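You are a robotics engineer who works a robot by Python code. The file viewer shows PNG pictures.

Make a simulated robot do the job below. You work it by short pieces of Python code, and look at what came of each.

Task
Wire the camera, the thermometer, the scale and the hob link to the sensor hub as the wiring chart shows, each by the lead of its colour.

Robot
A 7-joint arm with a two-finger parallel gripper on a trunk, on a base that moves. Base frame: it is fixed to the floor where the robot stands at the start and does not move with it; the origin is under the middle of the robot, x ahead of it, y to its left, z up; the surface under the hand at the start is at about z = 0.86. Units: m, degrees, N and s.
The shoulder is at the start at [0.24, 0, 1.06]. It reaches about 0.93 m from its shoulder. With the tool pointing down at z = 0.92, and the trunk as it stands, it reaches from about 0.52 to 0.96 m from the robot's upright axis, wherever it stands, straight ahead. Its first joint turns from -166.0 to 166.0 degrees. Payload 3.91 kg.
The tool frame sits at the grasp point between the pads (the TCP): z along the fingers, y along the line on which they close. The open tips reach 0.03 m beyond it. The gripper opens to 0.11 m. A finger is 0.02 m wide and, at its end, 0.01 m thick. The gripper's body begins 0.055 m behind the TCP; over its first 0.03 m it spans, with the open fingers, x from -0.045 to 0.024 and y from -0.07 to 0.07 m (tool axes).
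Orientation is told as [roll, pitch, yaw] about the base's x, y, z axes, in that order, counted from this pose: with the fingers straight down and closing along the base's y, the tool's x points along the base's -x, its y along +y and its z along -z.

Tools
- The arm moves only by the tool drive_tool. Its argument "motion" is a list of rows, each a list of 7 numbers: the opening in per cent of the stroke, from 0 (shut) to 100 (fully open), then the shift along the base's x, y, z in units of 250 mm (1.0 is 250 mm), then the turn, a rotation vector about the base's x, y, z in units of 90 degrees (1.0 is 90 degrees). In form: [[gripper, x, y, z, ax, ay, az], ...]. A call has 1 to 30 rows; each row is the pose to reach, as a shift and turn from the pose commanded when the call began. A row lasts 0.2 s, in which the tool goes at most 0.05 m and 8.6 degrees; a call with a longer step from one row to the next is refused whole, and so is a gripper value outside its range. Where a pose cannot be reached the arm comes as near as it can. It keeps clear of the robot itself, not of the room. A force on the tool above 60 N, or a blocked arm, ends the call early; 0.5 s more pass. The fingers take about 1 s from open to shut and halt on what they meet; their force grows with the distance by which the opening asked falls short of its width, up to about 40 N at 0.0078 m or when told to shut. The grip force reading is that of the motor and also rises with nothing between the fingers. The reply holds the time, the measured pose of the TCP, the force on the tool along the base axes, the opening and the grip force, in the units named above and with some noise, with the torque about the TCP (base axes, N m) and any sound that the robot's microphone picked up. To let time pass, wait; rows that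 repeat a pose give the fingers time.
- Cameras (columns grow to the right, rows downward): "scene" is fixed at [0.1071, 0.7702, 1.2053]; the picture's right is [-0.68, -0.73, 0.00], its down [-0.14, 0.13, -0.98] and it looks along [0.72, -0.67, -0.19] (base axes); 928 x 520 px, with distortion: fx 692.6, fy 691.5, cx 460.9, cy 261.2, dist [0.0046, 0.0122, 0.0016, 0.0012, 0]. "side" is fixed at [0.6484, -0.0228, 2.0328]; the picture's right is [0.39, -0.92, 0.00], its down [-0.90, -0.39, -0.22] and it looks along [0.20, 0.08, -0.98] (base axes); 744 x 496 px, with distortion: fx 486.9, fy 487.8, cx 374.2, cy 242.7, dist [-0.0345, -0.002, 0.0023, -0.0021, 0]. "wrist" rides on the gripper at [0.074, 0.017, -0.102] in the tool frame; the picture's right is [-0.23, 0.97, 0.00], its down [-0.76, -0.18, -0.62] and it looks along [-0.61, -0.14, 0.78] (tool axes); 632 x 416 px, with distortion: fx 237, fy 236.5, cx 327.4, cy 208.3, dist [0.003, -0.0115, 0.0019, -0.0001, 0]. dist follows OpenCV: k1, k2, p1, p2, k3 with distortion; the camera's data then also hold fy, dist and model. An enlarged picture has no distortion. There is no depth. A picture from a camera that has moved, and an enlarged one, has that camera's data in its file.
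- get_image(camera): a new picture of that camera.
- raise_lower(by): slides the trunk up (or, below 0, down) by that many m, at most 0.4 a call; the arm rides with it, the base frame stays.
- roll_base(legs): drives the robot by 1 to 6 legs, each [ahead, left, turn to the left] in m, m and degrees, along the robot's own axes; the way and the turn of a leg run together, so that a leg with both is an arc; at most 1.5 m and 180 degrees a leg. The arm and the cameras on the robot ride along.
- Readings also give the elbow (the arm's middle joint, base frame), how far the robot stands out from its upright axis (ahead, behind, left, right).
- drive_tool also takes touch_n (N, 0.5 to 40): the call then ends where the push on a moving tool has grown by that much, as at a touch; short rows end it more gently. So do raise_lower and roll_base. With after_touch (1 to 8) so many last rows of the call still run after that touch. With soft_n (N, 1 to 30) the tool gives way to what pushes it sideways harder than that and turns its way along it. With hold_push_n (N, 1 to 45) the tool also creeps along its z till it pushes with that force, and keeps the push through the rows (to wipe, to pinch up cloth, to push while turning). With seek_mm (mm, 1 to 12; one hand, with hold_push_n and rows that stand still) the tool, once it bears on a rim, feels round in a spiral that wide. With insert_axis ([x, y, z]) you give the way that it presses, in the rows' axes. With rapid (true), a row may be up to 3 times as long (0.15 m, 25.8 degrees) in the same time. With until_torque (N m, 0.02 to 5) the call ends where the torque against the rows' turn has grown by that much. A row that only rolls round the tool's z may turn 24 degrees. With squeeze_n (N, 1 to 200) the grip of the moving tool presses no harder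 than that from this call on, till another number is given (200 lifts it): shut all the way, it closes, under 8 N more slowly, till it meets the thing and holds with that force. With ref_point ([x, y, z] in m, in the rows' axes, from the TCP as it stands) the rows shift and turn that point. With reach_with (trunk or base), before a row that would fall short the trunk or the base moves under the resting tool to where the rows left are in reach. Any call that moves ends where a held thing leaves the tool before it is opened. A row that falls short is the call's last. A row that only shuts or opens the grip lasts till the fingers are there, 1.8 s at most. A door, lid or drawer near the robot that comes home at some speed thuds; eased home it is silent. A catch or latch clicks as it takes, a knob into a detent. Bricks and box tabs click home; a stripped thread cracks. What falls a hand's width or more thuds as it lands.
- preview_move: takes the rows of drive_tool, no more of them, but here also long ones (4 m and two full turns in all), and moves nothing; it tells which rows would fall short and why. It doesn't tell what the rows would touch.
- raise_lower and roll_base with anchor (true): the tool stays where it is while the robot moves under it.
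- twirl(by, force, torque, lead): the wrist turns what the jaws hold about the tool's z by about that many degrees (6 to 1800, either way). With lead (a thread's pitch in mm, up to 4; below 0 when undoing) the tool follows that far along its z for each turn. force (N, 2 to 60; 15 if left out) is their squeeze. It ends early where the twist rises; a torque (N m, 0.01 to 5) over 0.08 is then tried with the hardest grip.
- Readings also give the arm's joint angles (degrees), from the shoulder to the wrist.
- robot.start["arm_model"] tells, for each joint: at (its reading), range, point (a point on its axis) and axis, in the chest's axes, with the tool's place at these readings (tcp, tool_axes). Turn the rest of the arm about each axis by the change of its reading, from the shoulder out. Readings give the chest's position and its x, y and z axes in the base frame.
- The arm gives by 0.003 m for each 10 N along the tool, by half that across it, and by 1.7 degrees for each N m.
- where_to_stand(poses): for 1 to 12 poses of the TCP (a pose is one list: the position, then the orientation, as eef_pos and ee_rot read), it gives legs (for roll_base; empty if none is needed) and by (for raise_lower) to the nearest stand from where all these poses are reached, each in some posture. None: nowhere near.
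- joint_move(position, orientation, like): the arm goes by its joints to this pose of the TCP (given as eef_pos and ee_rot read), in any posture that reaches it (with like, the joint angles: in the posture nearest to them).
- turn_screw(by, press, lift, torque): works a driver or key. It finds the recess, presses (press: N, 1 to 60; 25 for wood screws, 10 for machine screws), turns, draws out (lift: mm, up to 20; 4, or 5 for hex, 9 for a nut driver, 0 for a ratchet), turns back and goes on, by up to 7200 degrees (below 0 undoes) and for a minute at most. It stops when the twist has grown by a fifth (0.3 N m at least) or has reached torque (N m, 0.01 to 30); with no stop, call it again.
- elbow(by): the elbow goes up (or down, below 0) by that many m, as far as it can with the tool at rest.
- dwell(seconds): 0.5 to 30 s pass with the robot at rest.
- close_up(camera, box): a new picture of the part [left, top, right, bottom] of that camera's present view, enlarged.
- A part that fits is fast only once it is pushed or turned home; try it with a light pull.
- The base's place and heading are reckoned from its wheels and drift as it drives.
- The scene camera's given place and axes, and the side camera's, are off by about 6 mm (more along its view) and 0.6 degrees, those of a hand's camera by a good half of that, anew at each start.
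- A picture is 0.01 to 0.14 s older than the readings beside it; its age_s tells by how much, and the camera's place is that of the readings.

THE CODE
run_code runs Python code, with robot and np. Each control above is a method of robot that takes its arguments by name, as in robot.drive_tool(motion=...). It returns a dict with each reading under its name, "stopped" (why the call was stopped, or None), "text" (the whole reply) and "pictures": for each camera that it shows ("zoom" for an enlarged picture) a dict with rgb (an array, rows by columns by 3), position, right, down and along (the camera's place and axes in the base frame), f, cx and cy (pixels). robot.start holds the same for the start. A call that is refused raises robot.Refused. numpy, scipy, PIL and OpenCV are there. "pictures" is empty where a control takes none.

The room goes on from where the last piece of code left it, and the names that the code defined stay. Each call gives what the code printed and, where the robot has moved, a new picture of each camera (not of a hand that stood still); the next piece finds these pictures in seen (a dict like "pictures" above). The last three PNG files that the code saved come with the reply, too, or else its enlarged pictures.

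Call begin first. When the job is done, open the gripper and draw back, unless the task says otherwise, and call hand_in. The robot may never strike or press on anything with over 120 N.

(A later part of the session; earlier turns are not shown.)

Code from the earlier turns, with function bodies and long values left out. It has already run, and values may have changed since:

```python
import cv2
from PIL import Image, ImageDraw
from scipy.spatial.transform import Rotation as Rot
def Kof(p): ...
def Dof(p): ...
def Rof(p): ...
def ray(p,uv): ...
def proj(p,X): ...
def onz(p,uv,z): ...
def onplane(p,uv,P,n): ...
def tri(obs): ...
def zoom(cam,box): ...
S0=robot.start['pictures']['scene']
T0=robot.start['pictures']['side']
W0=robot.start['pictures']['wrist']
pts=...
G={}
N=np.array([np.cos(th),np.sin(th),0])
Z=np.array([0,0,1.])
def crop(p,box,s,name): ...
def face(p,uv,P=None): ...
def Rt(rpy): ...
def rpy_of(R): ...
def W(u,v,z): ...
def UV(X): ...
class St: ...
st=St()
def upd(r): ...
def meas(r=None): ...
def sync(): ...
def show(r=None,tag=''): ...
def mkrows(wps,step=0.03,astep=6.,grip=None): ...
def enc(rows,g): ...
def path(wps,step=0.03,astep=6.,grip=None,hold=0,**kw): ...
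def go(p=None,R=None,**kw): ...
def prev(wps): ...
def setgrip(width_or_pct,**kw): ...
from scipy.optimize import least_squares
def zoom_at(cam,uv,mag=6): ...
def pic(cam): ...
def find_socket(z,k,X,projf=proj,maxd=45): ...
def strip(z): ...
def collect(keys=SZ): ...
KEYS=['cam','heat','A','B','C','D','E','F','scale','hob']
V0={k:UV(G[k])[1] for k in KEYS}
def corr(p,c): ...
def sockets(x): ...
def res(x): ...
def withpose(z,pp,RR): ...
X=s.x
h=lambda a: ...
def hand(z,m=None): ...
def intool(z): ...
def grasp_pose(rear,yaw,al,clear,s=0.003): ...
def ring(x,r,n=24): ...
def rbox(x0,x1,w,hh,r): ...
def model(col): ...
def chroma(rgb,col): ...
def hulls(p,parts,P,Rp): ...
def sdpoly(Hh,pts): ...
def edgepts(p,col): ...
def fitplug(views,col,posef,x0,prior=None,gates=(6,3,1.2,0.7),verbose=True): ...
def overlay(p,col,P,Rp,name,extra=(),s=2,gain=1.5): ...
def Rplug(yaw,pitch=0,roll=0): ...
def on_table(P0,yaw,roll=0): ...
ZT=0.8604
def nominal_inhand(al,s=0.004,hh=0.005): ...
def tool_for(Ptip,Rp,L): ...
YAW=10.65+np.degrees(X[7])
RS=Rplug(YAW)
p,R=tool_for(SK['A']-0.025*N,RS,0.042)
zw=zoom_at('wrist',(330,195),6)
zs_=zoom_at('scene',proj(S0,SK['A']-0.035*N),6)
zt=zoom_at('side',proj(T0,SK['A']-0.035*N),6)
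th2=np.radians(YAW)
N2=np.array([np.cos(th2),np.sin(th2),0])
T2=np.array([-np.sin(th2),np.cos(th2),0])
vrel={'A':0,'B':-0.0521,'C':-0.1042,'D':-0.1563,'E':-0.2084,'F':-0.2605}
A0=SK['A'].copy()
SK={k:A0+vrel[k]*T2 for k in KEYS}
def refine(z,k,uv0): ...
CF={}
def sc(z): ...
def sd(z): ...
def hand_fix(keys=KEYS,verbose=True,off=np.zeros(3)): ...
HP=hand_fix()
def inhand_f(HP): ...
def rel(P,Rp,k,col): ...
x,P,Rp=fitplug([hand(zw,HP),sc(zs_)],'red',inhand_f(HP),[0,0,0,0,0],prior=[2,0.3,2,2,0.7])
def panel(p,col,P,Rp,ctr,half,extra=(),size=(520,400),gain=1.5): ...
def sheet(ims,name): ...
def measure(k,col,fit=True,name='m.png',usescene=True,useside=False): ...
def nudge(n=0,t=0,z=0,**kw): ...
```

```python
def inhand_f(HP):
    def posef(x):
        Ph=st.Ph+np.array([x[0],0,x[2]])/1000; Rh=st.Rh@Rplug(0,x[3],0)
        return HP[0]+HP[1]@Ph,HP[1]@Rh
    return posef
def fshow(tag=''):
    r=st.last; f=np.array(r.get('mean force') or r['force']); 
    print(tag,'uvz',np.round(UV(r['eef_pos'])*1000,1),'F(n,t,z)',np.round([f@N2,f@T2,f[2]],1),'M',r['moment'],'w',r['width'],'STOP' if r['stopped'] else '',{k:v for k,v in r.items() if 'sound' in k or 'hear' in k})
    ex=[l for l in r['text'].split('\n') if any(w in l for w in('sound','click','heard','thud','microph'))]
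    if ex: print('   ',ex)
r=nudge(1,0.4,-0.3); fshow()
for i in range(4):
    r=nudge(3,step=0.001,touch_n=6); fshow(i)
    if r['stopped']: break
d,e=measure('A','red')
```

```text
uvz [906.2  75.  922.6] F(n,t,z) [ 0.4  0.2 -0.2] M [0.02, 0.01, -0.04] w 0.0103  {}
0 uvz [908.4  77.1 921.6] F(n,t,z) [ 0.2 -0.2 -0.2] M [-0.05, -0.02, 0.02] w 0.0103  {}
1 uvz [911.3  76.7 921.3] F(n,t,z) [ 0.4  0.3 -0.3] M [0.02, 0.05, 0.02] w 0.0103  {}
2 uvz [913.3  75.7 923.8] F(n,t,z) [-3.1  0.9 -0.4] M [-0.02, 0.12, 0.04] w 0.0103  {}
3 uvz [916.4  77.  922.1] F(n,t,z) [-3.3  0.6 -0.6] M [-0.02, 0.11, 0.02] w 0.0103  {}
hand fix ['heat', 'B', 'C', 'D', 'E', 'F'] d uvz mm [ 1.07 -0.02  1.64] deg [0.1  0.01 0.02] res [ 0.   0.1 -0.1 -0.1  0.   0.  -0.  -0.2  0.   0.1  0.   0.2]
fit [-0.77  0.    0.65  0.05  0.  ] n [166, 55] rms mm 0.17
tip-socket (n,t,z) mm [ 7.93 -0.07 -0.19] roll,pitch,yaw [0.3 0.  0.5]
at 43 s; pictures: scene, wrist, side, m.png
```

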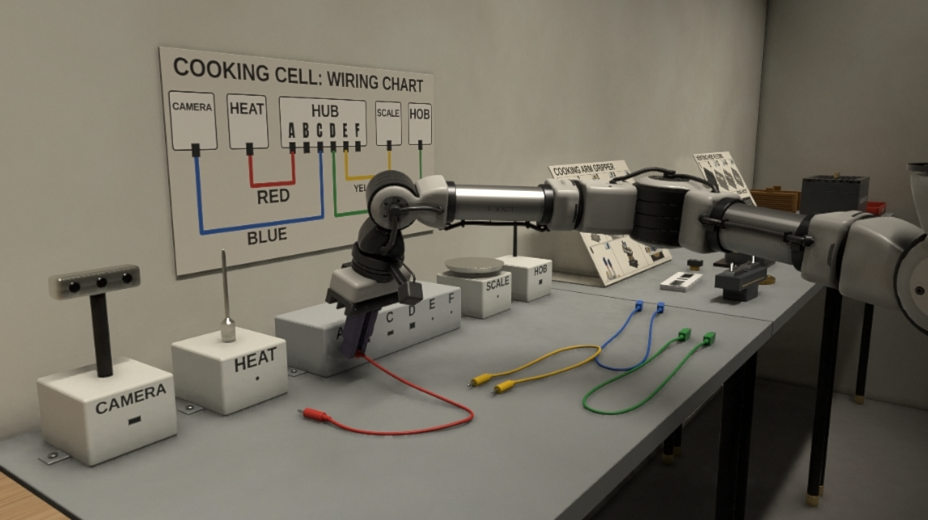

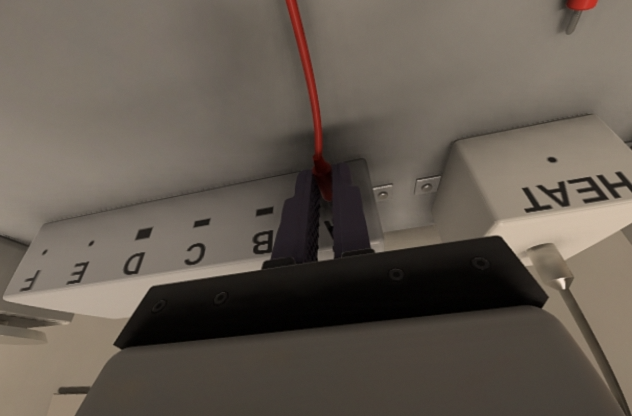

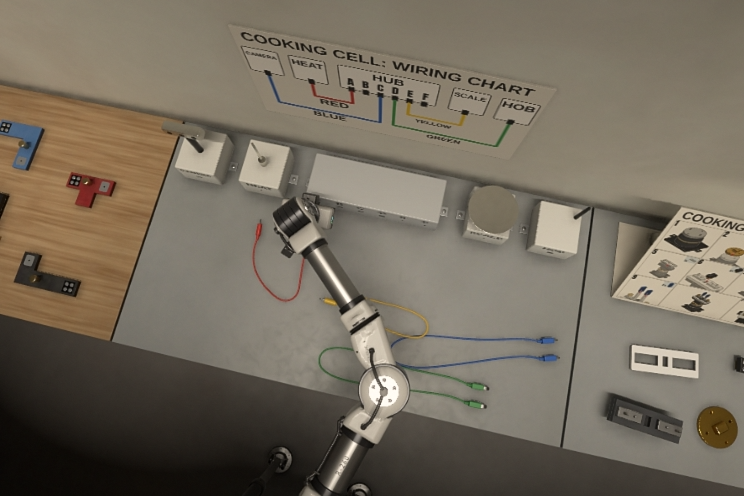

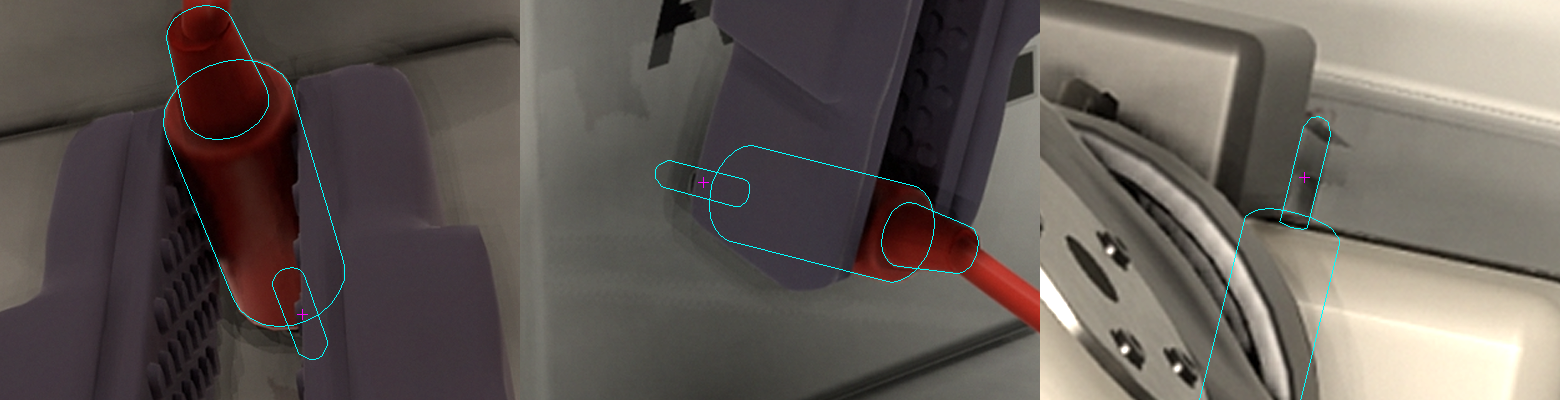

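```python
def fn():
    r=st.last; return -np.array(r.get('mean force') or r['force'])@N2
for i in range(8):
    r=nudge(1.5,step=0.00075); fshow(i)
    if r['stopped'] or fn()>16: break
print(r['text'])
d,e=measure('A','red')
```

```text
0 uvz [917.2  75.  922.7] F(n,t,z) [-5.3  0.1 -0.4] M [-0.04, 0.16, -0.02] w 0.0103  {}
1 uvz [918.3  76.2 922.9] F(n,t,z) [-8.9 -1.   0. ] M [-0.06, 0.21, -0.06] w 0.0103  {}
2 uvz [918.5  76.6 923.5] F(n,t,z) [-10.9  -0.2   0. ] M [-0.08, 0.32, -0.02] w 0.0103  {}
3 uvz [918.7  76.5 923.6] F(n,t,z) [-11.4  -0.1  -0.6] M [-0.05, 0.32, -0.01] w 0.0103  {}
4 uvz [921.8  75.8 922.3] F(n,t,z) [-8.7 -0.7 -0.3] M [-0.09, 0.25, -0.04] w 0.0103  {'heard': 'snap'}
    ['heard: snap']
5 uvz [924.   75.5 922.2] F(n,t,z) [-13.5  -1.8   0. ] M [-0.14, 0.29, -0.09] w 0.0103  {}
6 uvz [924.1  75.5 922.2] F(n,t,z) [-15.6  -1.   -0.5] M [-0.13, 0.34, -0.06] w 0.0103  {}
7 uvz [924.2  75.6 922.4] F(n,t,z) [-21.3  -2.7  -0.4] M [-0.13, 0.47, -0.09] w 0.0103  {}
time: 50.1
eef_pos: [0.8943, 0.2451, 0.9224]
ee_rot: [-0.1, -18.8, 10.8]
force: [-20.9, -5.6, -0.8]
mean force: [-20.46, -6.61, -0.41]
moment: [-0.13, 0.47, -0.09]
width: 0.0103
gripper_force: 40.2
joint angles: [12.6, 94.7, -89.0, 68.1, -99.3, 79.4, -134.3]
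elbow: [0.5984, -0.042, 1.0948]
joints allow a turn about the tool's z of: [330.0, -30.0]
trunk travel left (down, up): [-0.582, 0.101]
robot x, y, heading: [-0.0001, 0.0005, -0.1]
stands out: [0.92, 0.34, 0.34, 0.34]
chest position: [0.1395, -0.0001, 1.0684]
chest axes: [[1.0, -0.0001, 0.0013], [0.0001, 1.0, 0.0004], [-0.0013, -0.0004, 1.0]]
hand fix ['heat', 'B', 'C', 'D', 'E', 'F'] d uvz mm [0.61 1.63 1.94] deg [0.18 0.02 0.26] res [ 0.1  0.1 -0.   0.  -0.  -0.1 -0.1 -0.1 -0.   0.1  0.2  0.1]
fit [-0.67 -0.    0.64 -0.71  0.  ] n [167, 54] rms mm 0.15
tip-socket (n,t,z) mm [14.59  0.01  0.12] roll,pitch,yaw [0.1 0.5 0.3]
at 50 s; pictures: scene, wrist, side, m.png
```

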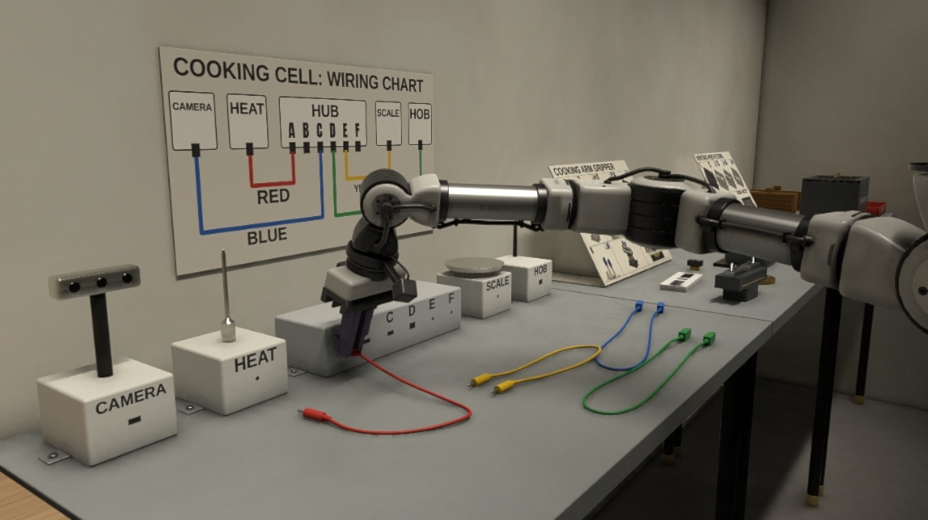

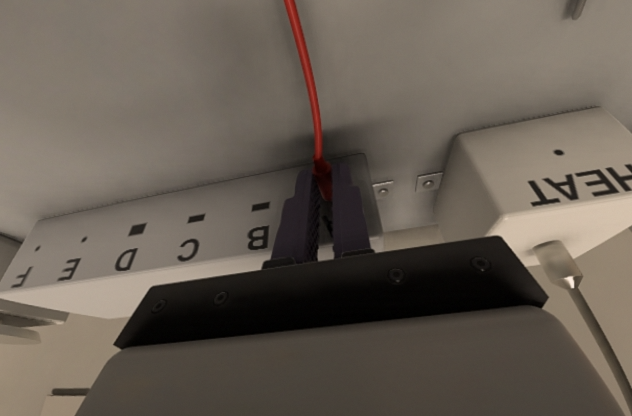

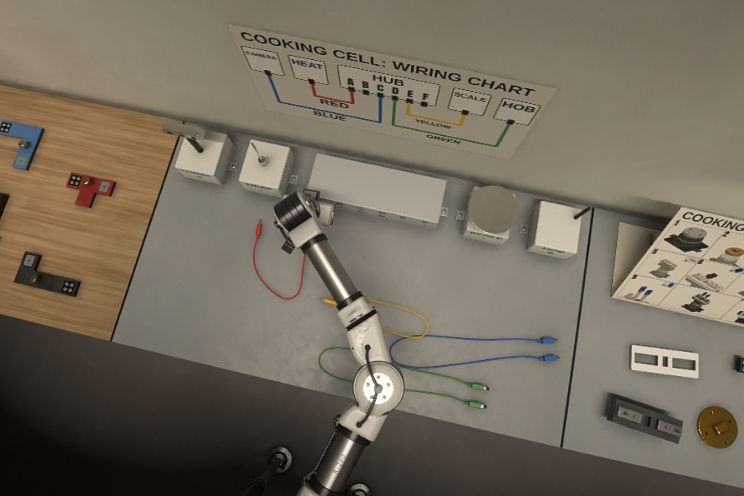

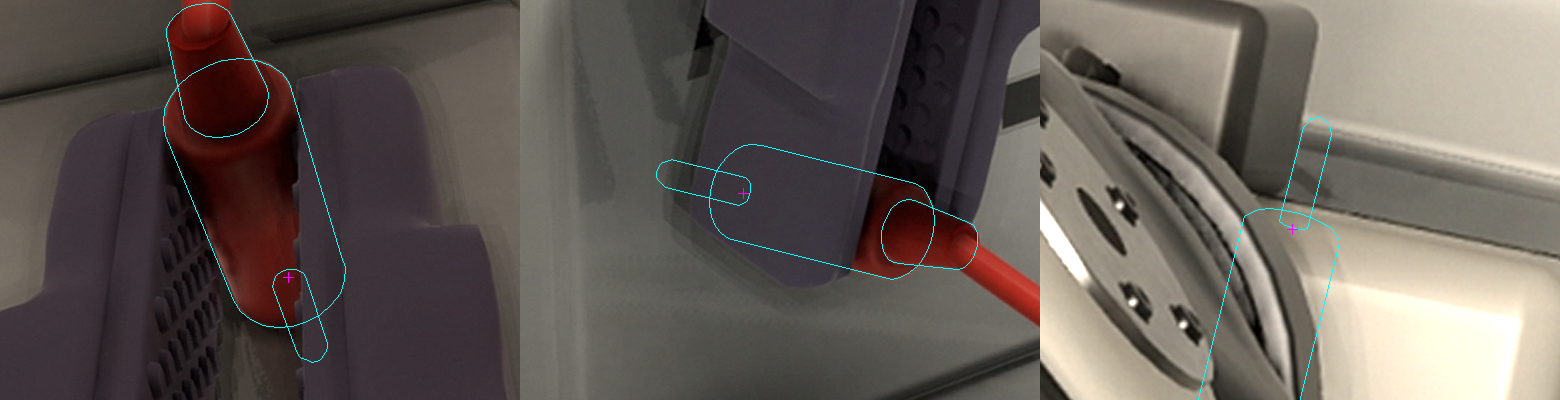

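```python
def release(pull=2.0,width=26):
    for i in range(14):
        f=fn()
        if f<-pull+0.8: break
        r=nudge(-min(2.5,max(0.5,(f+pull)/5)),step=0.001); fshow('ease')
    nudge(0.5); fshow('rest')
    setgrip(width); upd(robot.dwell(seconds=0.5)); fshow('open')
release()
r=go(st.p+0.04*Z-0.012*N2,step=0.008); show()
r=go(W(0.85,0.19,0.96),step=0.03,hold=1); show()
z=zoom_at('scene',proj(sc(S0),SK['A']-0.02*N2),8)
```

```text
ease uvz [924.1  75.5 922.2] F(n,t,z) [-13.4  -2.2  -0.3] M [-0.09, 0.29, -0.09] w 0.0103  {}
ease uvz [923.9  75.6 921.9] F(n,t,z) [-6.9 -0.7 -0. ] M [-0.1, 0.18, -0.1] w 0.0103  {}
ease uvz [923.8  75.5 921.8] F(n,t,z) [-0.3 -0.6 -2.2] M [-0.04, 0.1, -0.05] w 0.0103  {}
ease uvz [923.8  75.5 921.8] F(n,t,z) [-0.2 -0.4 -2.8] M [-0.01, 0.07, -0.04] w 0.0103  {}
ease uvz [923.   75.8 922.5] F(n,t,z) [ 1.7  0.9 -0.4] M [0.07, 0.0, 0.0] w 0.0103  {}
rest uvz [923.   75.7 922.5] F(n,t,z) [ 2.5  1.1 -0.5] M [0.04, -0.01, 0.0] w 0.0103  {}
open uvz [922.4  74.9 923.1] F(n,t,z) [-0.3 -0.3 -0.1] M [-0.01, 0.0, -0.02] w 0.0286  {}
 t 58.3 uvz [0.911  0.0754 0.9639] rot [0.4, -20.2, 10.8] F(uvz) [-0.1 -0.2 -0.4] M [0.01, 0.02, -0.01] w 0.0286 gf 0.0 q [14.9, 97.7, -86.2, 72.5, -98.4, 82.0, -132.5]  
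 t 59.8 uvz [0.8512 0.1899 0.961 ] rot [0.4, -20.2, 10.8] F(uvz) [-0.6  0.1 -0.8] M [0.0, 0.02, 0.04] w 0.0286 gf 0.0 q [6.4, 99.2, -87.7, 79.6, -99.2, 84.4, -117.0]
at 60 s; pictures: scene, wrist, side, 242_zoom.png
```

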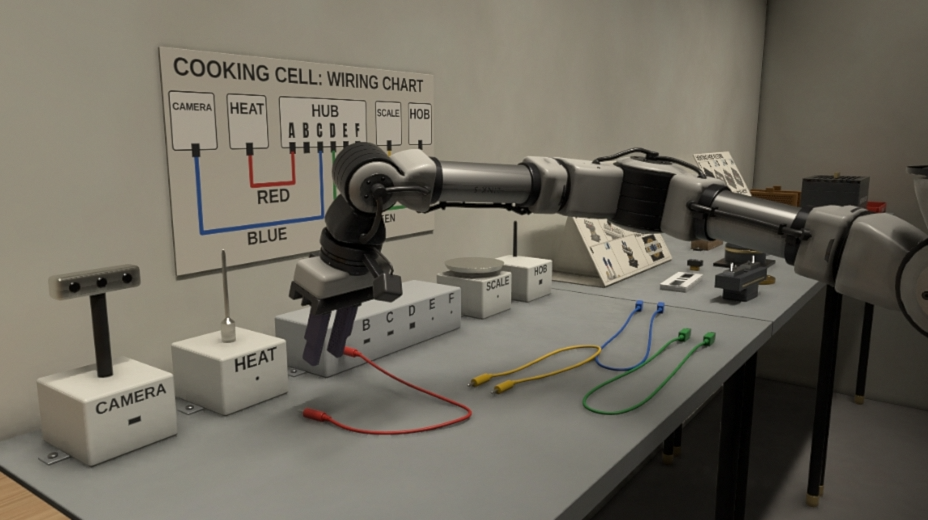

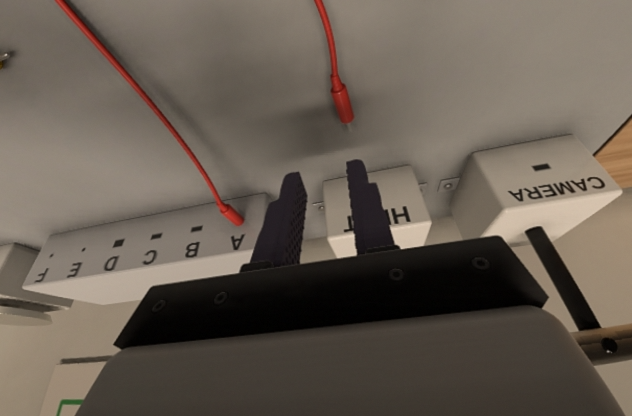

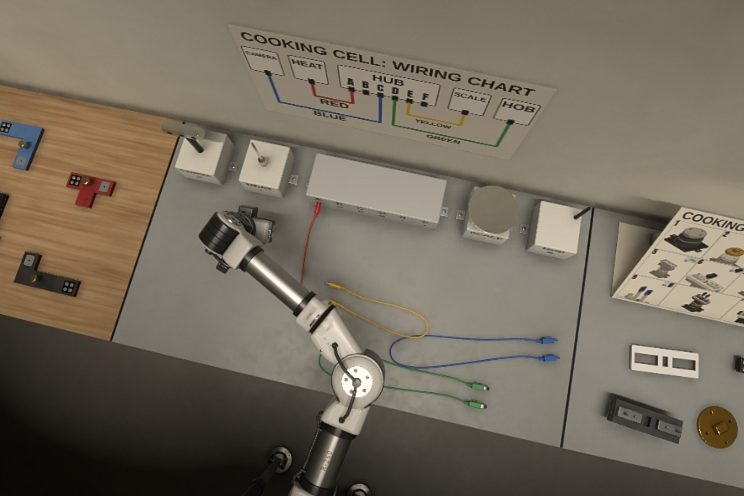

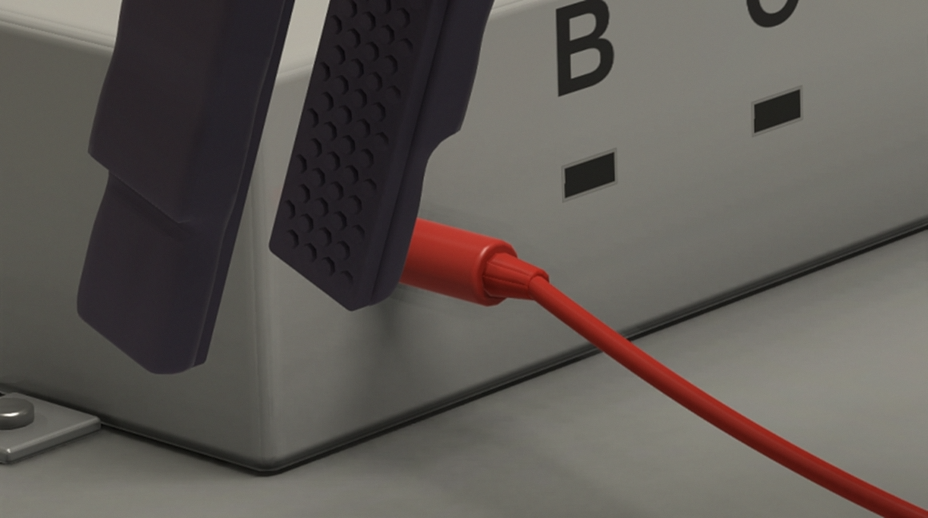

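```python
def yawof(Rp): return np.degrees(np.arctan2(Rp[1,0],Rp[0,0]))
def locate(col,P0,yaw,roll=0,mag=4,gates=(6,3,1.2,0.7),name='o.png',freez=False):
    hz=0.008 if roll else 0.006
    P0=np.array([P0[0],P0[1],ZT+hz]); c=P0+0.014*Rplug(yaw)[:,0]
    z=hand(zoom_at('wrist',proj(hand(W0),c),mag))
    x,P,Rp=fitplug([z],col,on_table(P0,yaw,roll),[0,0,0]+([0] if freez else []),gates=gates)
    panel(z,col,P,Rp,P+0.014*Rp[:,0],0.04,size=(700,500)).save(name)
    return P,yawof(Rp)
def from_px(p,rear,front,hz=0.006):
    a=onz(p,rear,ZT+hz); b=onz(p,front,ZT+hz); return a,np.degrees(np.arctan2(*(b-a)[[1,0]]))
def approach(col,P,yaw,roll=0,al=20,s=0.004,width=28):
    p,R=grasp_pose(P,yaw,al,0.022,s); r=go(p,R,grip=width,step=0.02,hold=2); show()
    P,yaw=locate(col,P,yaw,roll,mag=4)
    p,R=grasp_pose(P,yaw,al,0.005,s); pm,_=meas()
    r=go(st.p+(p-pm),R,step=0.008,hold=1)
    r=go(st.p-0.010*Z,step=0.001,touch_n=2.5); fshow('touch')
    pm,Rm=meas(); print('corner z',(pm+Rm@[0.01,0,0.03])[2])
    r=go(st.p+0.001*Z,hold=2); fshow()
    P,yaw=locate(col,P,yaw,roll,mag=5); pm,Rm=meas()
    print('corner-rear mm',np.round((pm+Rm@[0.01,0,0.03]-P)@Rplug(yaw)*1000,1),'yaw diff',round(yaw-st.last['ee_rot'][2],1))
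    return P,yaw
P,yaw=from_px(hand(seen['wrist']),(339,88),(348,123)); P,yaw=locate('red',P,yaw); print(UV(P),yaw)
P,yaw=approach('red',P,yaw)
```

```text
fit [ 0.17 -0.77  1.97] n [401] rms mm 0.15
[0.8433 0.2083 0.8664] 16.592547064015367
 t 61.0 uvz [0.8481 0.2073 0.913 ] rot [0.2, -20.1, 16.7] F(uvz) [-0.5  0.1 -0.1] M [-0.03, 0.03, -0.05] w 0.0303 gf 0.1 q [5.4, 95.6, -90.5, 80.5, -101.6, 79.9, -120.2]  
fit [ 0.37 -0.42  0.14] n [326] rms mm 0.21
!! stopped: stopped in row 9: the force on the tool changed by as much as was asked; the commanded pose now lies on the row's line, as far along as the tool got
touch uvz [846.1 208.6 891.9] F(n,t,z) [ 0.5  0.2 -0.2] M [-0.01, -0.02, -0.02] w 0.0303 STOP {}
corner z 0.8602907471298091
 uvz [846.1 208.6 891.9] F(n,t,z) [-0.3 -0.3 -0.4] M [0.01, -0.01, -0.02] w 0.0303  {}
fit [-0.37  0.52  0.38] n [333] rms mm 0.17
corner-rear mm [ 3.8  0.  -6.1] yaw diff 0.4
at 65 s; pictures: scene, wrist, side, o.png
```

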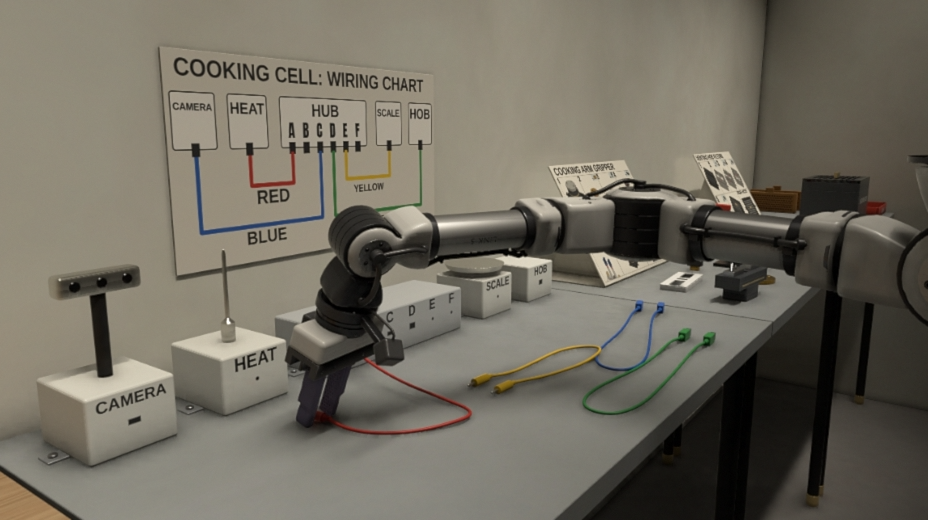

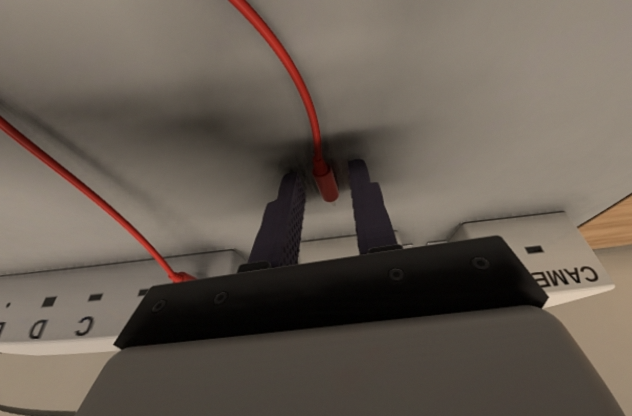

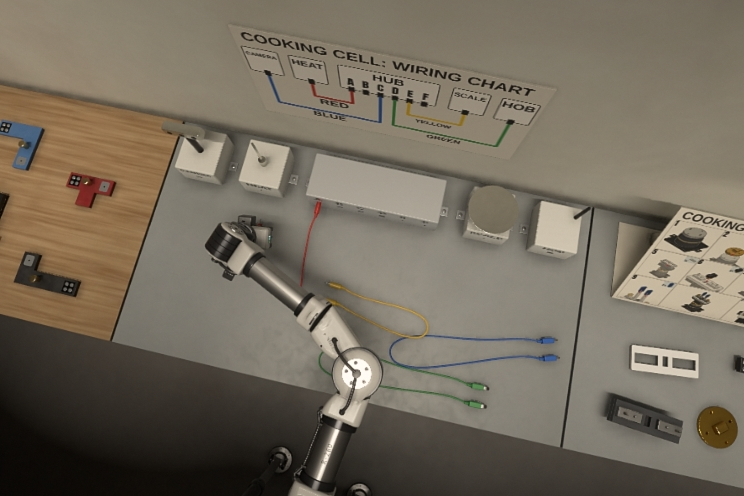

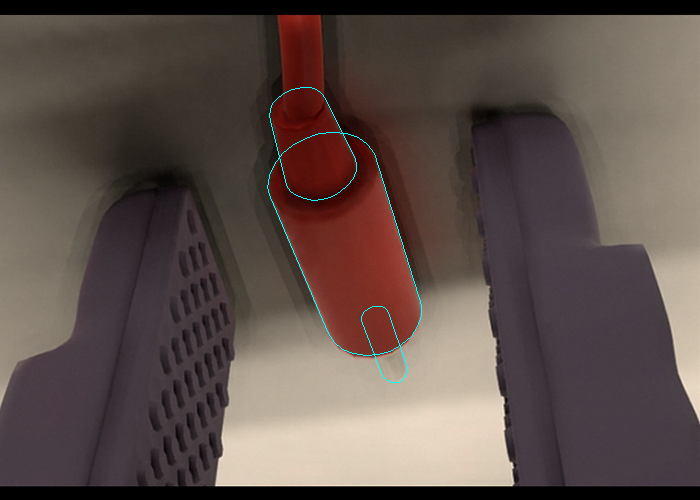

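```python
r=setgrip(0); upd(robot.dwell(seconds=0.5)); show()
st.Ph,st.Rh=nominal_inhand(20)
r=go(st.p+0.033*Z,step=0.01)
p,R=tool_for(SK['heat']-0.016*N2,RS,0.042)
r=go(p,R,step=0.012,hold=2); show()
d,e=measure('heat','red')
r=nudge(-3.5-d[0]*1000,-d[1]*1000,-d[2]*1000); show()
d,e=measure('heat','red')
```

```text
t 66.1 uvz [0.8461 0.2086 0.8918] rot [0.2, -20.1, 16.7] F(uvz) [ 0.2 -1.   0. ] M [-0.05, 0.02, -0.01] w 0.0103 gf 39.5 q [5.6, 91.9, -90.7, 81.3, -105.3, 79.2, -119.3]  
 t 68.9 uvz [0.8938 0.2244 0.9238] rot [-0.1, -20.0, 10.9] F(uvz) [0.7 0.1 0.2] M [0.04, 0.03, 0.01] w 0.0103 gf 40.0 q [-2.9, 94.3, -89.9, 64.3, -102.9, 81.0, -122.5]  
hand fix ['cam', 'B', 'C', 'D'] d uvz mm [1.32 0.07 0.85] deg [0.11 0.01 0.05] res [ 0.   0.  -0.1  0.1 -0.1 -0.   0.1 -0.1]
fit [-1.2  -0.   -0.31  0.66  0.  ] n [137, 58] rms mm 0.21
tip-socket (n,t,z) mm [-14.28   2.06   1.31] roll,pitch,yaw [0.  0.7 0.2]
 t 70.0 uvz [0.904  0.2213 0.9207] rot [-0.1, -20.0, 10.9] F(uvz) [-0.7  0.   0.8] M [0.03, -0.02, 0.02] w 0.0103 gf 39.5 q [-4.0, 94.1, -90.0, 61.1, -102.8, 80.4, -124.6]  
hand fix ['cam', 'B', 'C', 'D'] d uvz mm [1.66 1.06 1.92] deg [0.11 0.01 0.09] res [ 0.   0.  -0.1  0.  -0.  -0.   0.1 -0. ]
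fit [-1.08 -0.   -0.43  0.56  0.  ] n [133, 57] rms mm 0.21
tip-socket (n,t,z) mm [-3.88  0.03 -0.56] roll,pitch,yaw [0.  0.5 0.3]
at 70 s; pictures: scene, wrist, side, m.png
```

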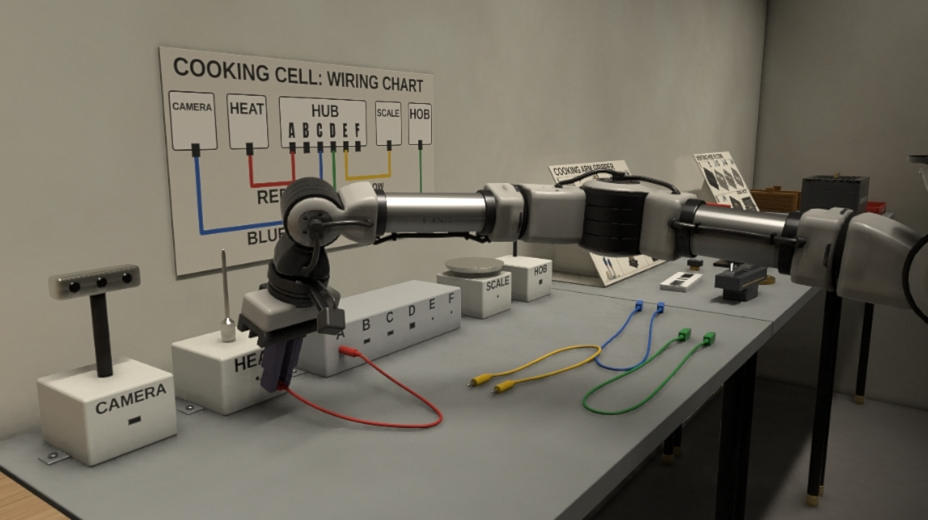

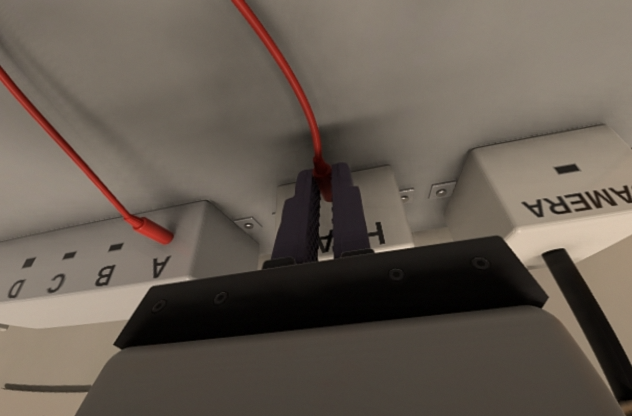

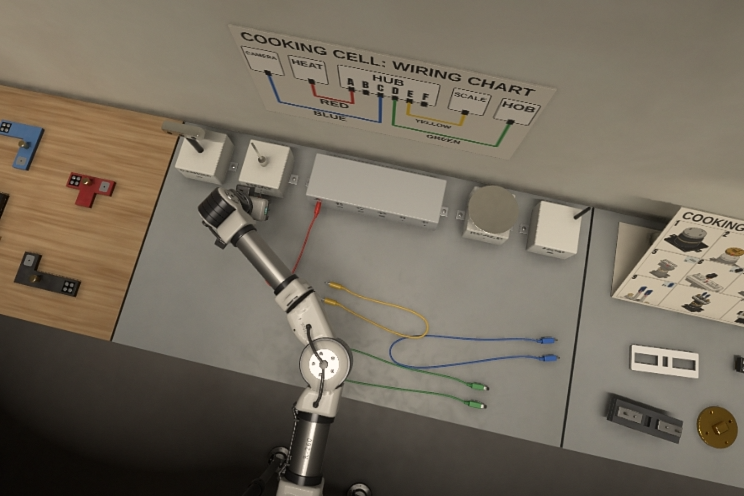

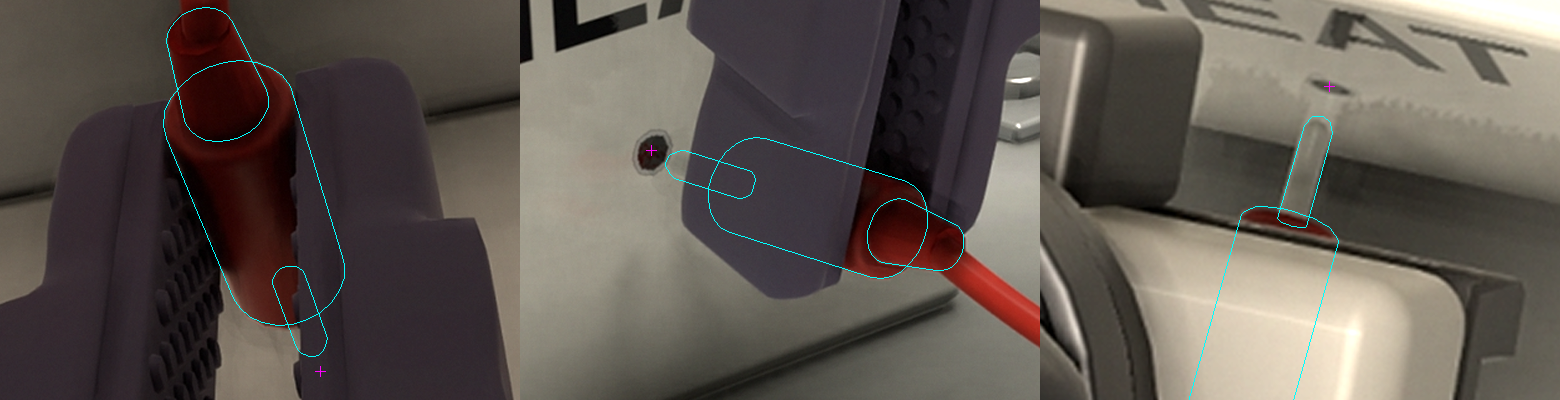

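```python
def insert(k,col,fmax=18,early=5.5,dz=None,dt=None):
    d=st.d*1000; depth=d[0]; full=(model(col)[3]-0.028)*1000
    r=nudge(-1.5-depth,-d[1] if dt is None else dt,-d[2] if dz is None else dz); depth=-1.5; snap=False
    for i in range(26):
        r=nudge(1.5,step=0.00075); depth+=1.5; f=fn(); est=depth-0.33*f
        fshow('cmd %.1f est %.1f'%(depth,est)); snap|=bool(r.get('heard'))
        if r['stopped']: break
        if f>early and est<2.5: print('bears on the rim'); break
        if f>fmax or (snap and f>fmax-4): break
    print('snap',snap); measure(k,col); return snap
insert('heat','red',dz=0.3)
```

```text
cmd 0.0 est 0.1 uvz [907.3 221.  921.7] F(n,t,z) [ 0.2 -0.6 -0.1] M [-0.02, -0.01, 0.01] w 0.0103  {}
cmd 1.5 est 1.4 uvz [908.8 219.7 921.9] F(n,t,z) [-0.2 -0.  -0.3] M [0.0, 0.0, 0.02] w 0.0103  {}
cmd 3.0 est 3.0 uvz [911.1 219.1 920.9] F(n,t,z) [ 0.  -0.4 -0.2] M [-0.03, -0.01, -0.04] w 0.0103  {}
cmd 4.5 est 4.0 uvz [911.7 221.7 921.5] F(n,t,z) [-1.5  1.2 -0.7] M [0.0, 0.09, 0.03] w 0.0103  {}
cmd 6.0 est 4.8 uvz [913.5 221.  922.3] F(n,t,z) [-3.7 -0.2 -2.1] M [-0.03, 0.18, -0.05] w 0.0103  {}
cmd 7.5 est 6.5 uvz [914.8 220.4 922.6] F(n,t,z) [-3.1  0.  -0.7] M [0.02, 0.06, 0.04] w 0.0103  {}
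cmd 9.0 est 7.7 uvz [916.9 221.8 922. ] F(n,t,z) [-4.   0.3 -1.6] M [-0.03, 0.11, 0.04] w 0.0103  {}
cmd 10.5 est 8.7 uvz [917.1 221.6 922.1] F(n,t,z) [-5.4  1.1 -0.1] M [-0.03, 0.14, 0.07] w 0.0103  {}
cmd 12.0 est 9.5 uvz [917.6 222.2 922.5] F(n,t,z) [-7.7 -0.7 -0.7] M [-0.05, 0.22, -0.02] w 0.0103  {}
cmd 13.5 est 10.2 uvz [919.1 220.7 922.5] F(n,t,z) [-9.9 -0.5 -0.9] M [-0.07, 0.25, 0.01] w 0.0103  {}
cmd 15.0 est 12.1 uvz [920.7 220.9 921.3] F(n,t,z) [-8.9 -0.5 -0.9] M [-0.08, 0.23, -0.03] w 0.0103  {}
cmd 16.5 est 13.5 uvz [922.7 220.9 921.4] F(n,t,z) [-9.  -0.4 -1.2] M [-0.02, 0.25, 0.01] w 0.0103  {'heard': 'snap'}
    ['heard: snap']
cmd 18.0 est 15.0 uvz [922.9 220.7 922.2] F(n,t,z) [-9.2  0.  -0.9] M [-0.07, 0.27, -0.04] w 0.0103  {}
cmd 19.5 est 15.5 uvz [923.  220.8 922.3] F(n,t,z) [-12.1  -1.5  -1. ] M [-0.09, 0.29, -0.05] w 0.0103  {}
cmd 21.0 est 14.9 uvz [923.2 220.9 922.5] F(n,t,z) [-18.4  -2.7  -0.7] M [-0.15, 0.42, -0.11] w 0.0103  {}
snap True
hand fix ['cam', 'B', 'C'] d uvz mm [1.6  1.61 0.65] deg [-0.   -0.01  0.08] res [ 0.  -0.  -0.   0.   0.1  0. ]
fit [-0.88 -0.   -0.73 -0.14  0.  ] n [154, 56] rms mm 0.17
tip-socket (n,t,z) mm [14.51 -0.09 -0.07] roll,pitch,yaw [-0.2  1.   0.1]
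at 84 s; pictures: scene, wrist, side, m.png
```

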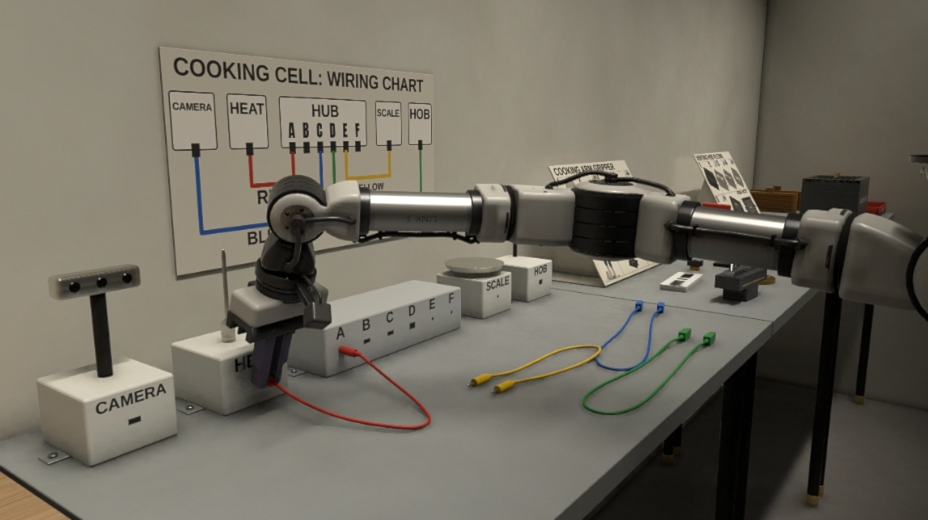

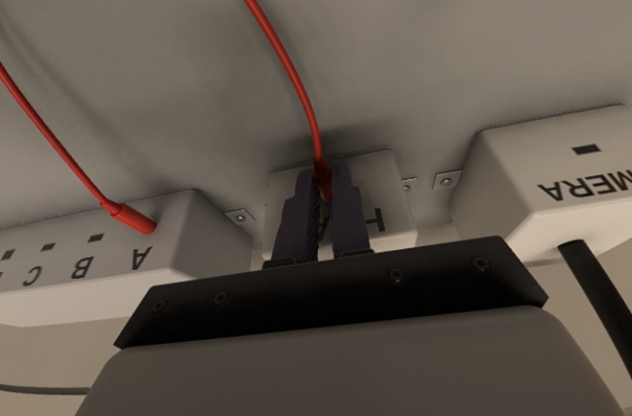

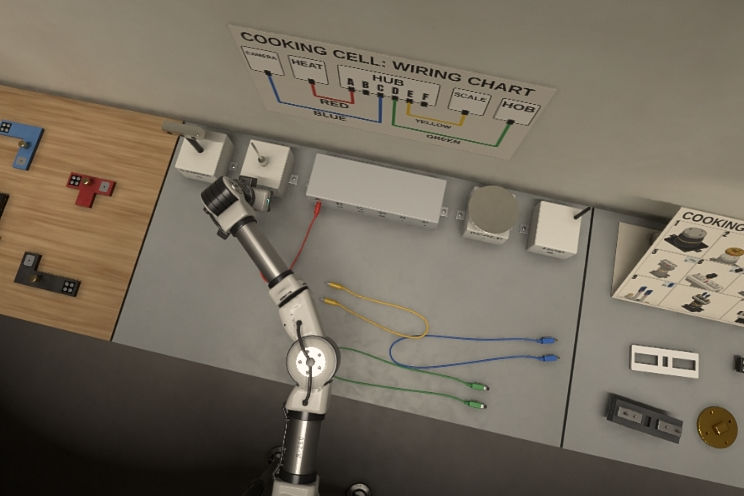

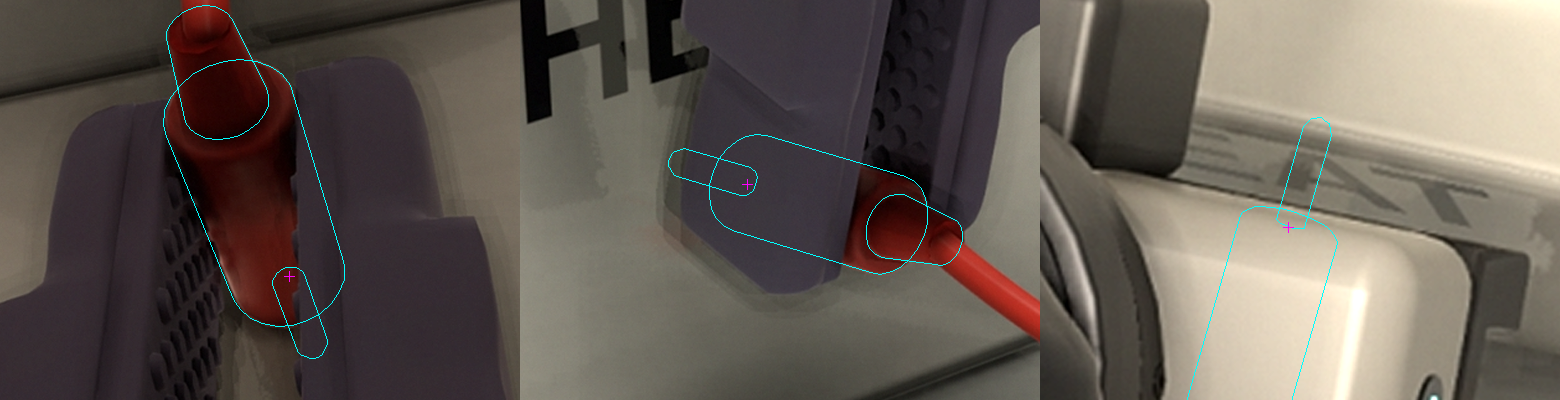

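```python
release()
r=go(st.p+0.04*Z-0.015*N2,step=0.008)
r=go(W(0.72,0.03,1.08),[0,-20,10],step=0.035,hold=1); show()
T1=sd(pic('side'))
for n,a,b in [('y1',(340,287),(328,283.5)),('y2',(336,303),(324,299.5))]:
    P,yw=from_px(sd(T0),a,b); print(n,UV(P),yw)
P,yw=from_px(sd(T0),(340,287),(328,283.5))
p,R=grasp_pose(P,yw,20,0.02); prev([(p,R)])
for k in ['scale','hob']:
    p,R=tool_for(SK[k]+0.02*N2,RS,0.042); print(k,robot.where_to_stand(poses=[[float(v) for v in np.r_[p,rpy_of(R)]]])['text'])
```

```text
ease uvz [923.  220.9 922.2] F(n,t,z) [-10.8  -1.9  -0.6] M [-0.09, 0.27, -0.07] w 0.0103  {}
ease uvz [922.9 220.7 922. ] F(n,t,z) [-4.4  0.3 -0.8] M [0.0, 0.16, 0.0] w 0.0103  {}
ease uvz [922.8 220.7 921.9] F(n,t,z) [-1.5  1.4 -0.3] M [-0.03, 0.02, -0.01] w 0.0103  {}
ease uvz [922.7 220.7 921.8] F(n,t,z) [ 2.3  1.8 -1.7] M [0.03, 0.01, 0.04] w 0.0103  {}
rest uvz [922.7 220.7 921.8] F(n,t,z) [-0.5  0.9  0. ] M [0.01, 0.01, 0.01] w 0.0103  {}
open uvz [922.8 220.7 921.8] F(n,t,z) [ 0.1  0.2 -0.4] M [0.0, -0.01, 0.03] w 0.0284  {}
 t 94.1 uvz [0.7167 0.0304 1.0787] rot [-0.2, -20.1, 10.0] F(uvz) [-0.1  0.7  0.5] M [-0.01, 0.03, -0.02] w 0.0284 gf 0.0 q [37.6, 104.4, -68.8, 111.9, -87.3, 95.8, -113.6]  
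y1 [ 0.7636 -0.0175  0.8664] 97.0562341313081
y2 [ 0.7244 -0.0171  0.8664] 97.1735523095131
would fall short: row 1 (row 1: joint 7 at its end (1 is at the shoulder); short by 0.078 m and 38.0 degrees; another posture of the arm reaches the last pose; with reach_with the robot looks for a place from which the rows are in reach)
scale legs: [[0.15, 0.0, 0.0]]
by: 0.0
hob legs: [[0.15, -0.15, 0.0]]
by: 0.0
at 94 s; pictures: scene, wrist, side
```

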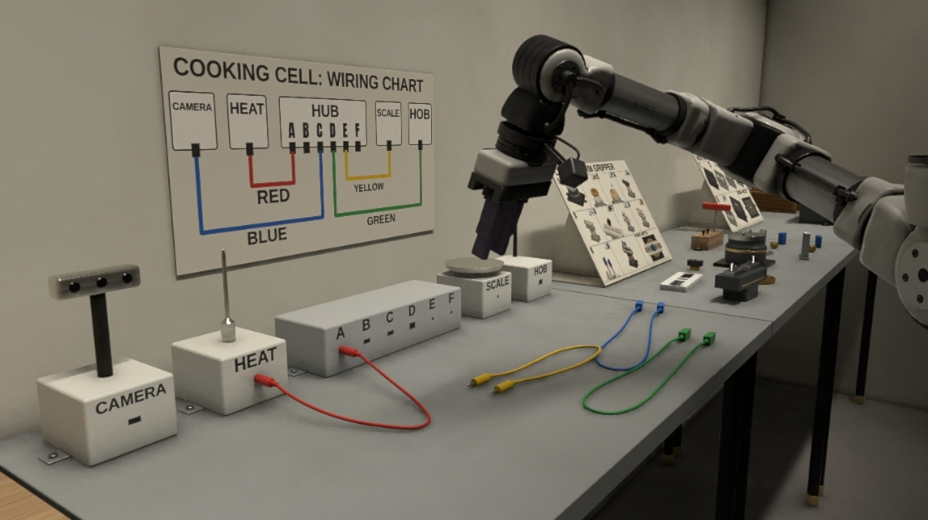

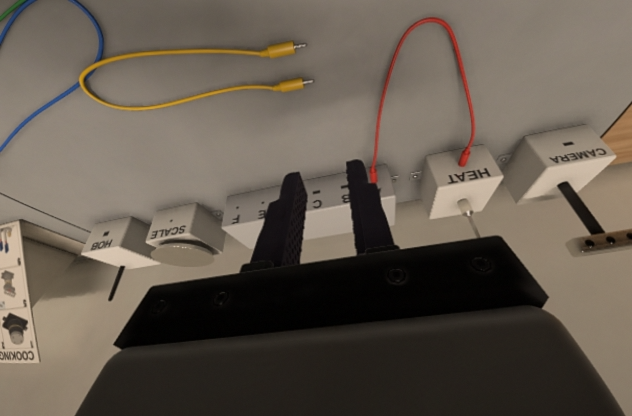

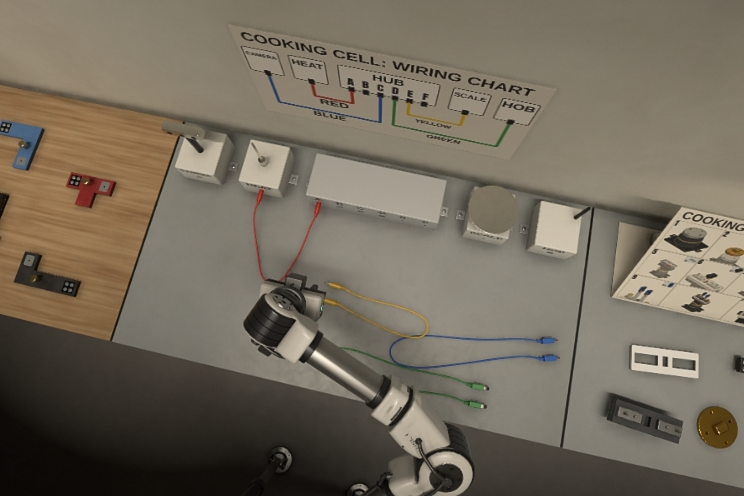

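```python
AM=robot.start['arm_model']; Q0=np.array(AM['at']); RNG=np.array(AM['range'])
def fk(q):
    R=np.eye(3);t=np.zeros(3);ptsj=[]
    for i in range(7):
        a=np.array(AM['axis'][i]);a=a/np.linalg.norm(a);p=np.array(AM['point'][i]); ptsj.append(R@p+t)
        Ri=Rot.from_rotvec(a*np.radians(q[i]-Q0[i])).as_matrix()
        t=R@(p-Ri@p)+t; R=R@Ri
    return R@np.array(AM['tcp'])+t,R@np.array(AM['tool_axes']).T,np.array(ptsj)
def chest(r=None):
    r=r or st.last; return np.array(r['chest position']),np.array(r['chest axes']).T
c,Rc=chest(); p,R,J=fk(st.last['joint angles']); print(c+Rc@p,st.last['eef_pos'],rpy_of(Rc@R))
def ik(p,R,q0,c,Rc,w=0.002):
    pl=Rc.T@(p-c);Rl=Rc.T@R
    def f(q):
        a,b,_=fk(q); return np.r_[(a-pl)*1000,Rot.from_matrix(b@Rl.T).as_rotvec(degrees=True)*3,(q-q0)*w]
    s=least_squares(f,np.clip(q0,RNG[:,0]+1,RNG[:,1]-1),bounds=(RNG[:,0],RNG[:,1])); return s.x,np.linalg.norm(s.fun[:6])
for uv in [(112,342),(562,446),(340,395)]: print(UV(onz(sd(T0),uv,ZT)))
print(np.round(J,3))
def stand(u,v,head=10.65,z=1.065):
    Rc=Rplug(head); b=W(u,v,0); return b+Rc@[0.14,0,z],Rc
tg={}
P,yw=from_px(sd(T0),(340,287),(328,283.5)); tg['y1']=grasp_pose(P,yw,20,0.0)
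P,yw=from_px(sd(T0),(336,303),(324,299.5)); tg['y2']=grasp_pose(P,yw,20,0.0)
for k in ['E','scale','hob','D','C','cam']: tg[k]=tool_for(SK[k]+0.015*N2,RS,0.042)
for n,a,b in [('b1',(541,341),(551,340.5)),('b2',(543,358),(553,357.5)),('g1',(474,385),(484,387)),('g2',(471,402.5),(481,404.5))]:
    P,yw=from_px(sd(T0),a,b,0.012); print(n,UV(P),yw); tg[n]=grasp_pose(P,yw,20,0)
qa=np.array([30,95,-85,90,-100,80,-125.]); qb=np.array([30,95,-85,90,80,-80,55.])
for s_ in [(0.12,-0.2),(0.10,-0.25)]:
    c,Rc=stand(*s_); print(s_)
    for k,(p,R) in tg.items():
        q,e=ik(p,R,qb,c,Rc); print(k,np.round(q),round(e,1),'elbow',UV(c+Rc@fk(q)[2][3]))
```

```text
[0.6979 0.164  1.0791] [0.6987, 0.1623, 1.0787] [ -0.0618 -20.305    9.9998]
[0.5186 0.4803 0.8604]
[ 0.5218 -0.5945  0.8604]
[ 0.5218 -0.0752  0.8604]
[[ 0.1    0.     0.1  ]
 [ 0.1    0.     0.   ]
 [ 0.183 -0.064  0.027]
 [ 0.394 -0.185  0.102]
 [ 0.446 -0.083  0.141]
 [ 0.489  0.151  0.198]
 [ 0.513  0.155  0.133]]
b1 [ 0.7424 -0.5075  0.8724] -64.18639581830092
b2 [ 0.705  -0.5179  0.8724] -64.26619468168083
g1 [ 0.6109 -0.3708  0.8724] -77.89780650750241
g2 [ 0.5716 -0.3711  0.8724] -77.86128245665091
(0.12, -0.2)
y1 [ 44.  84. -84. 121.  92. -79. -10.] 0.0 elbow [ 0.6424 -0.4237  1.0327]
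y2 [ 46.  85. -84. 128.  91. -78.  -5.] 0.0 elbow [ 0.635  -0.4333  1.0363]
E [ 44.  95. -87. 103.  78. -82.  60.] 0.0 elbow [ 0.6428 -0.423   1.0989]
scale [ 65.  92. -85. 101.  82. -79.  37.] 0.0 elbow [ 0.5446 -0.5106  1.0831]
hob [ 73.  90. -82.  85.  85. -78.  13.] 0.0 elbow [ 0.4999 -0.5336  1.0675]
D [ 37.  96. -87. 101.  78. -83.  65.] 0.0 elbow [ 0.6673 -0.3874  1.1013]
C [ 30.  96. -88.  98.  77. -84.  69.] 0.0 elbow [ 0.6882 -0.3473  1.1028]
cam [-44.  94. -94.  11.  78. -75.  56.] 27.6 elbow [0.5945 0.0746 1.0866]
b1 [ 92.  94. -90. 117.  74. -92. 100.] 0.0 elbow [ 0.3828 -0.5599  1.0931]
b2 [ 98.  94. -89. 121.  74. -91.  98.] 0.0 elbow [ 0.3422 -0.5603  1.0915]
g1 [  96.   97.  -88.  147.   83. -101.  139.] 1.2 elbow [ 0.356  -0.5589  1.1103]
g2 [ 99. 124. -95. 147.  96. -75. 135.] 24.2 elbow [ 0.3451 -0.502   1.2636]
(0.1, -0.25)
y1 [ 35.  85. -84. 114.  91. -78.  -8.] 0.0 elbow [ 0.6537 -0.4282  1.038 ]
y2 [ 37.  86. -84. 121.  90. -77.  -2.] 0.0 elbow [ 0.6488 -0.4371  1.0418]
E [ 36.  95. -87.  97.  78. -82.  62.] 0.0 elbow [ 0.6521 -0.4296  1.1   ]
scale [ 58.  93. -85.  98.  81. -79.  41.] 0.0 elbow [ 0.5604 -0.5359  1.0876]
hob [ 68.  91. -83.  87.  84. -78.  19.] 0.0 elbow [ 0.5059 -0.5714  1.0726]
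D [ 29.  96. -88.  93.  78. -83.  66.] 0.0 elbow [ 0.6716 -0.39    1.1013]
C [ 21.  96. -88.  89.  77. -84.  68.] 0.0 elbow [ 0.6867 -0.3464  1.1018]
cam [-45.  93. -92.  11.  74. -66.  57.] 61.8 elbow [0.5698 0.0289 1.0806]
b1 [ 86.  95. -90. 118.  75. -94. 107.] 0.0 elbow [ 0.402  -0.6051  1.0958]
b2 [ 92.  95. -89. 124.  75. -94. 106.] 0.0 elbow [ 0.3619 -0.6099  1.0946]
g1 [ 85. 103. -90. 147.  88. -96. 150.] 0.0 elbow [ 0.4066 -0.5956  1.1485]
g2 [ 86. 124. -96. 147.  99. -77. 147.] 22.8 elbow [ 0.3949 -0.5475  1.2634]
at 94 s; pictures: none, as the robot has not moved
```

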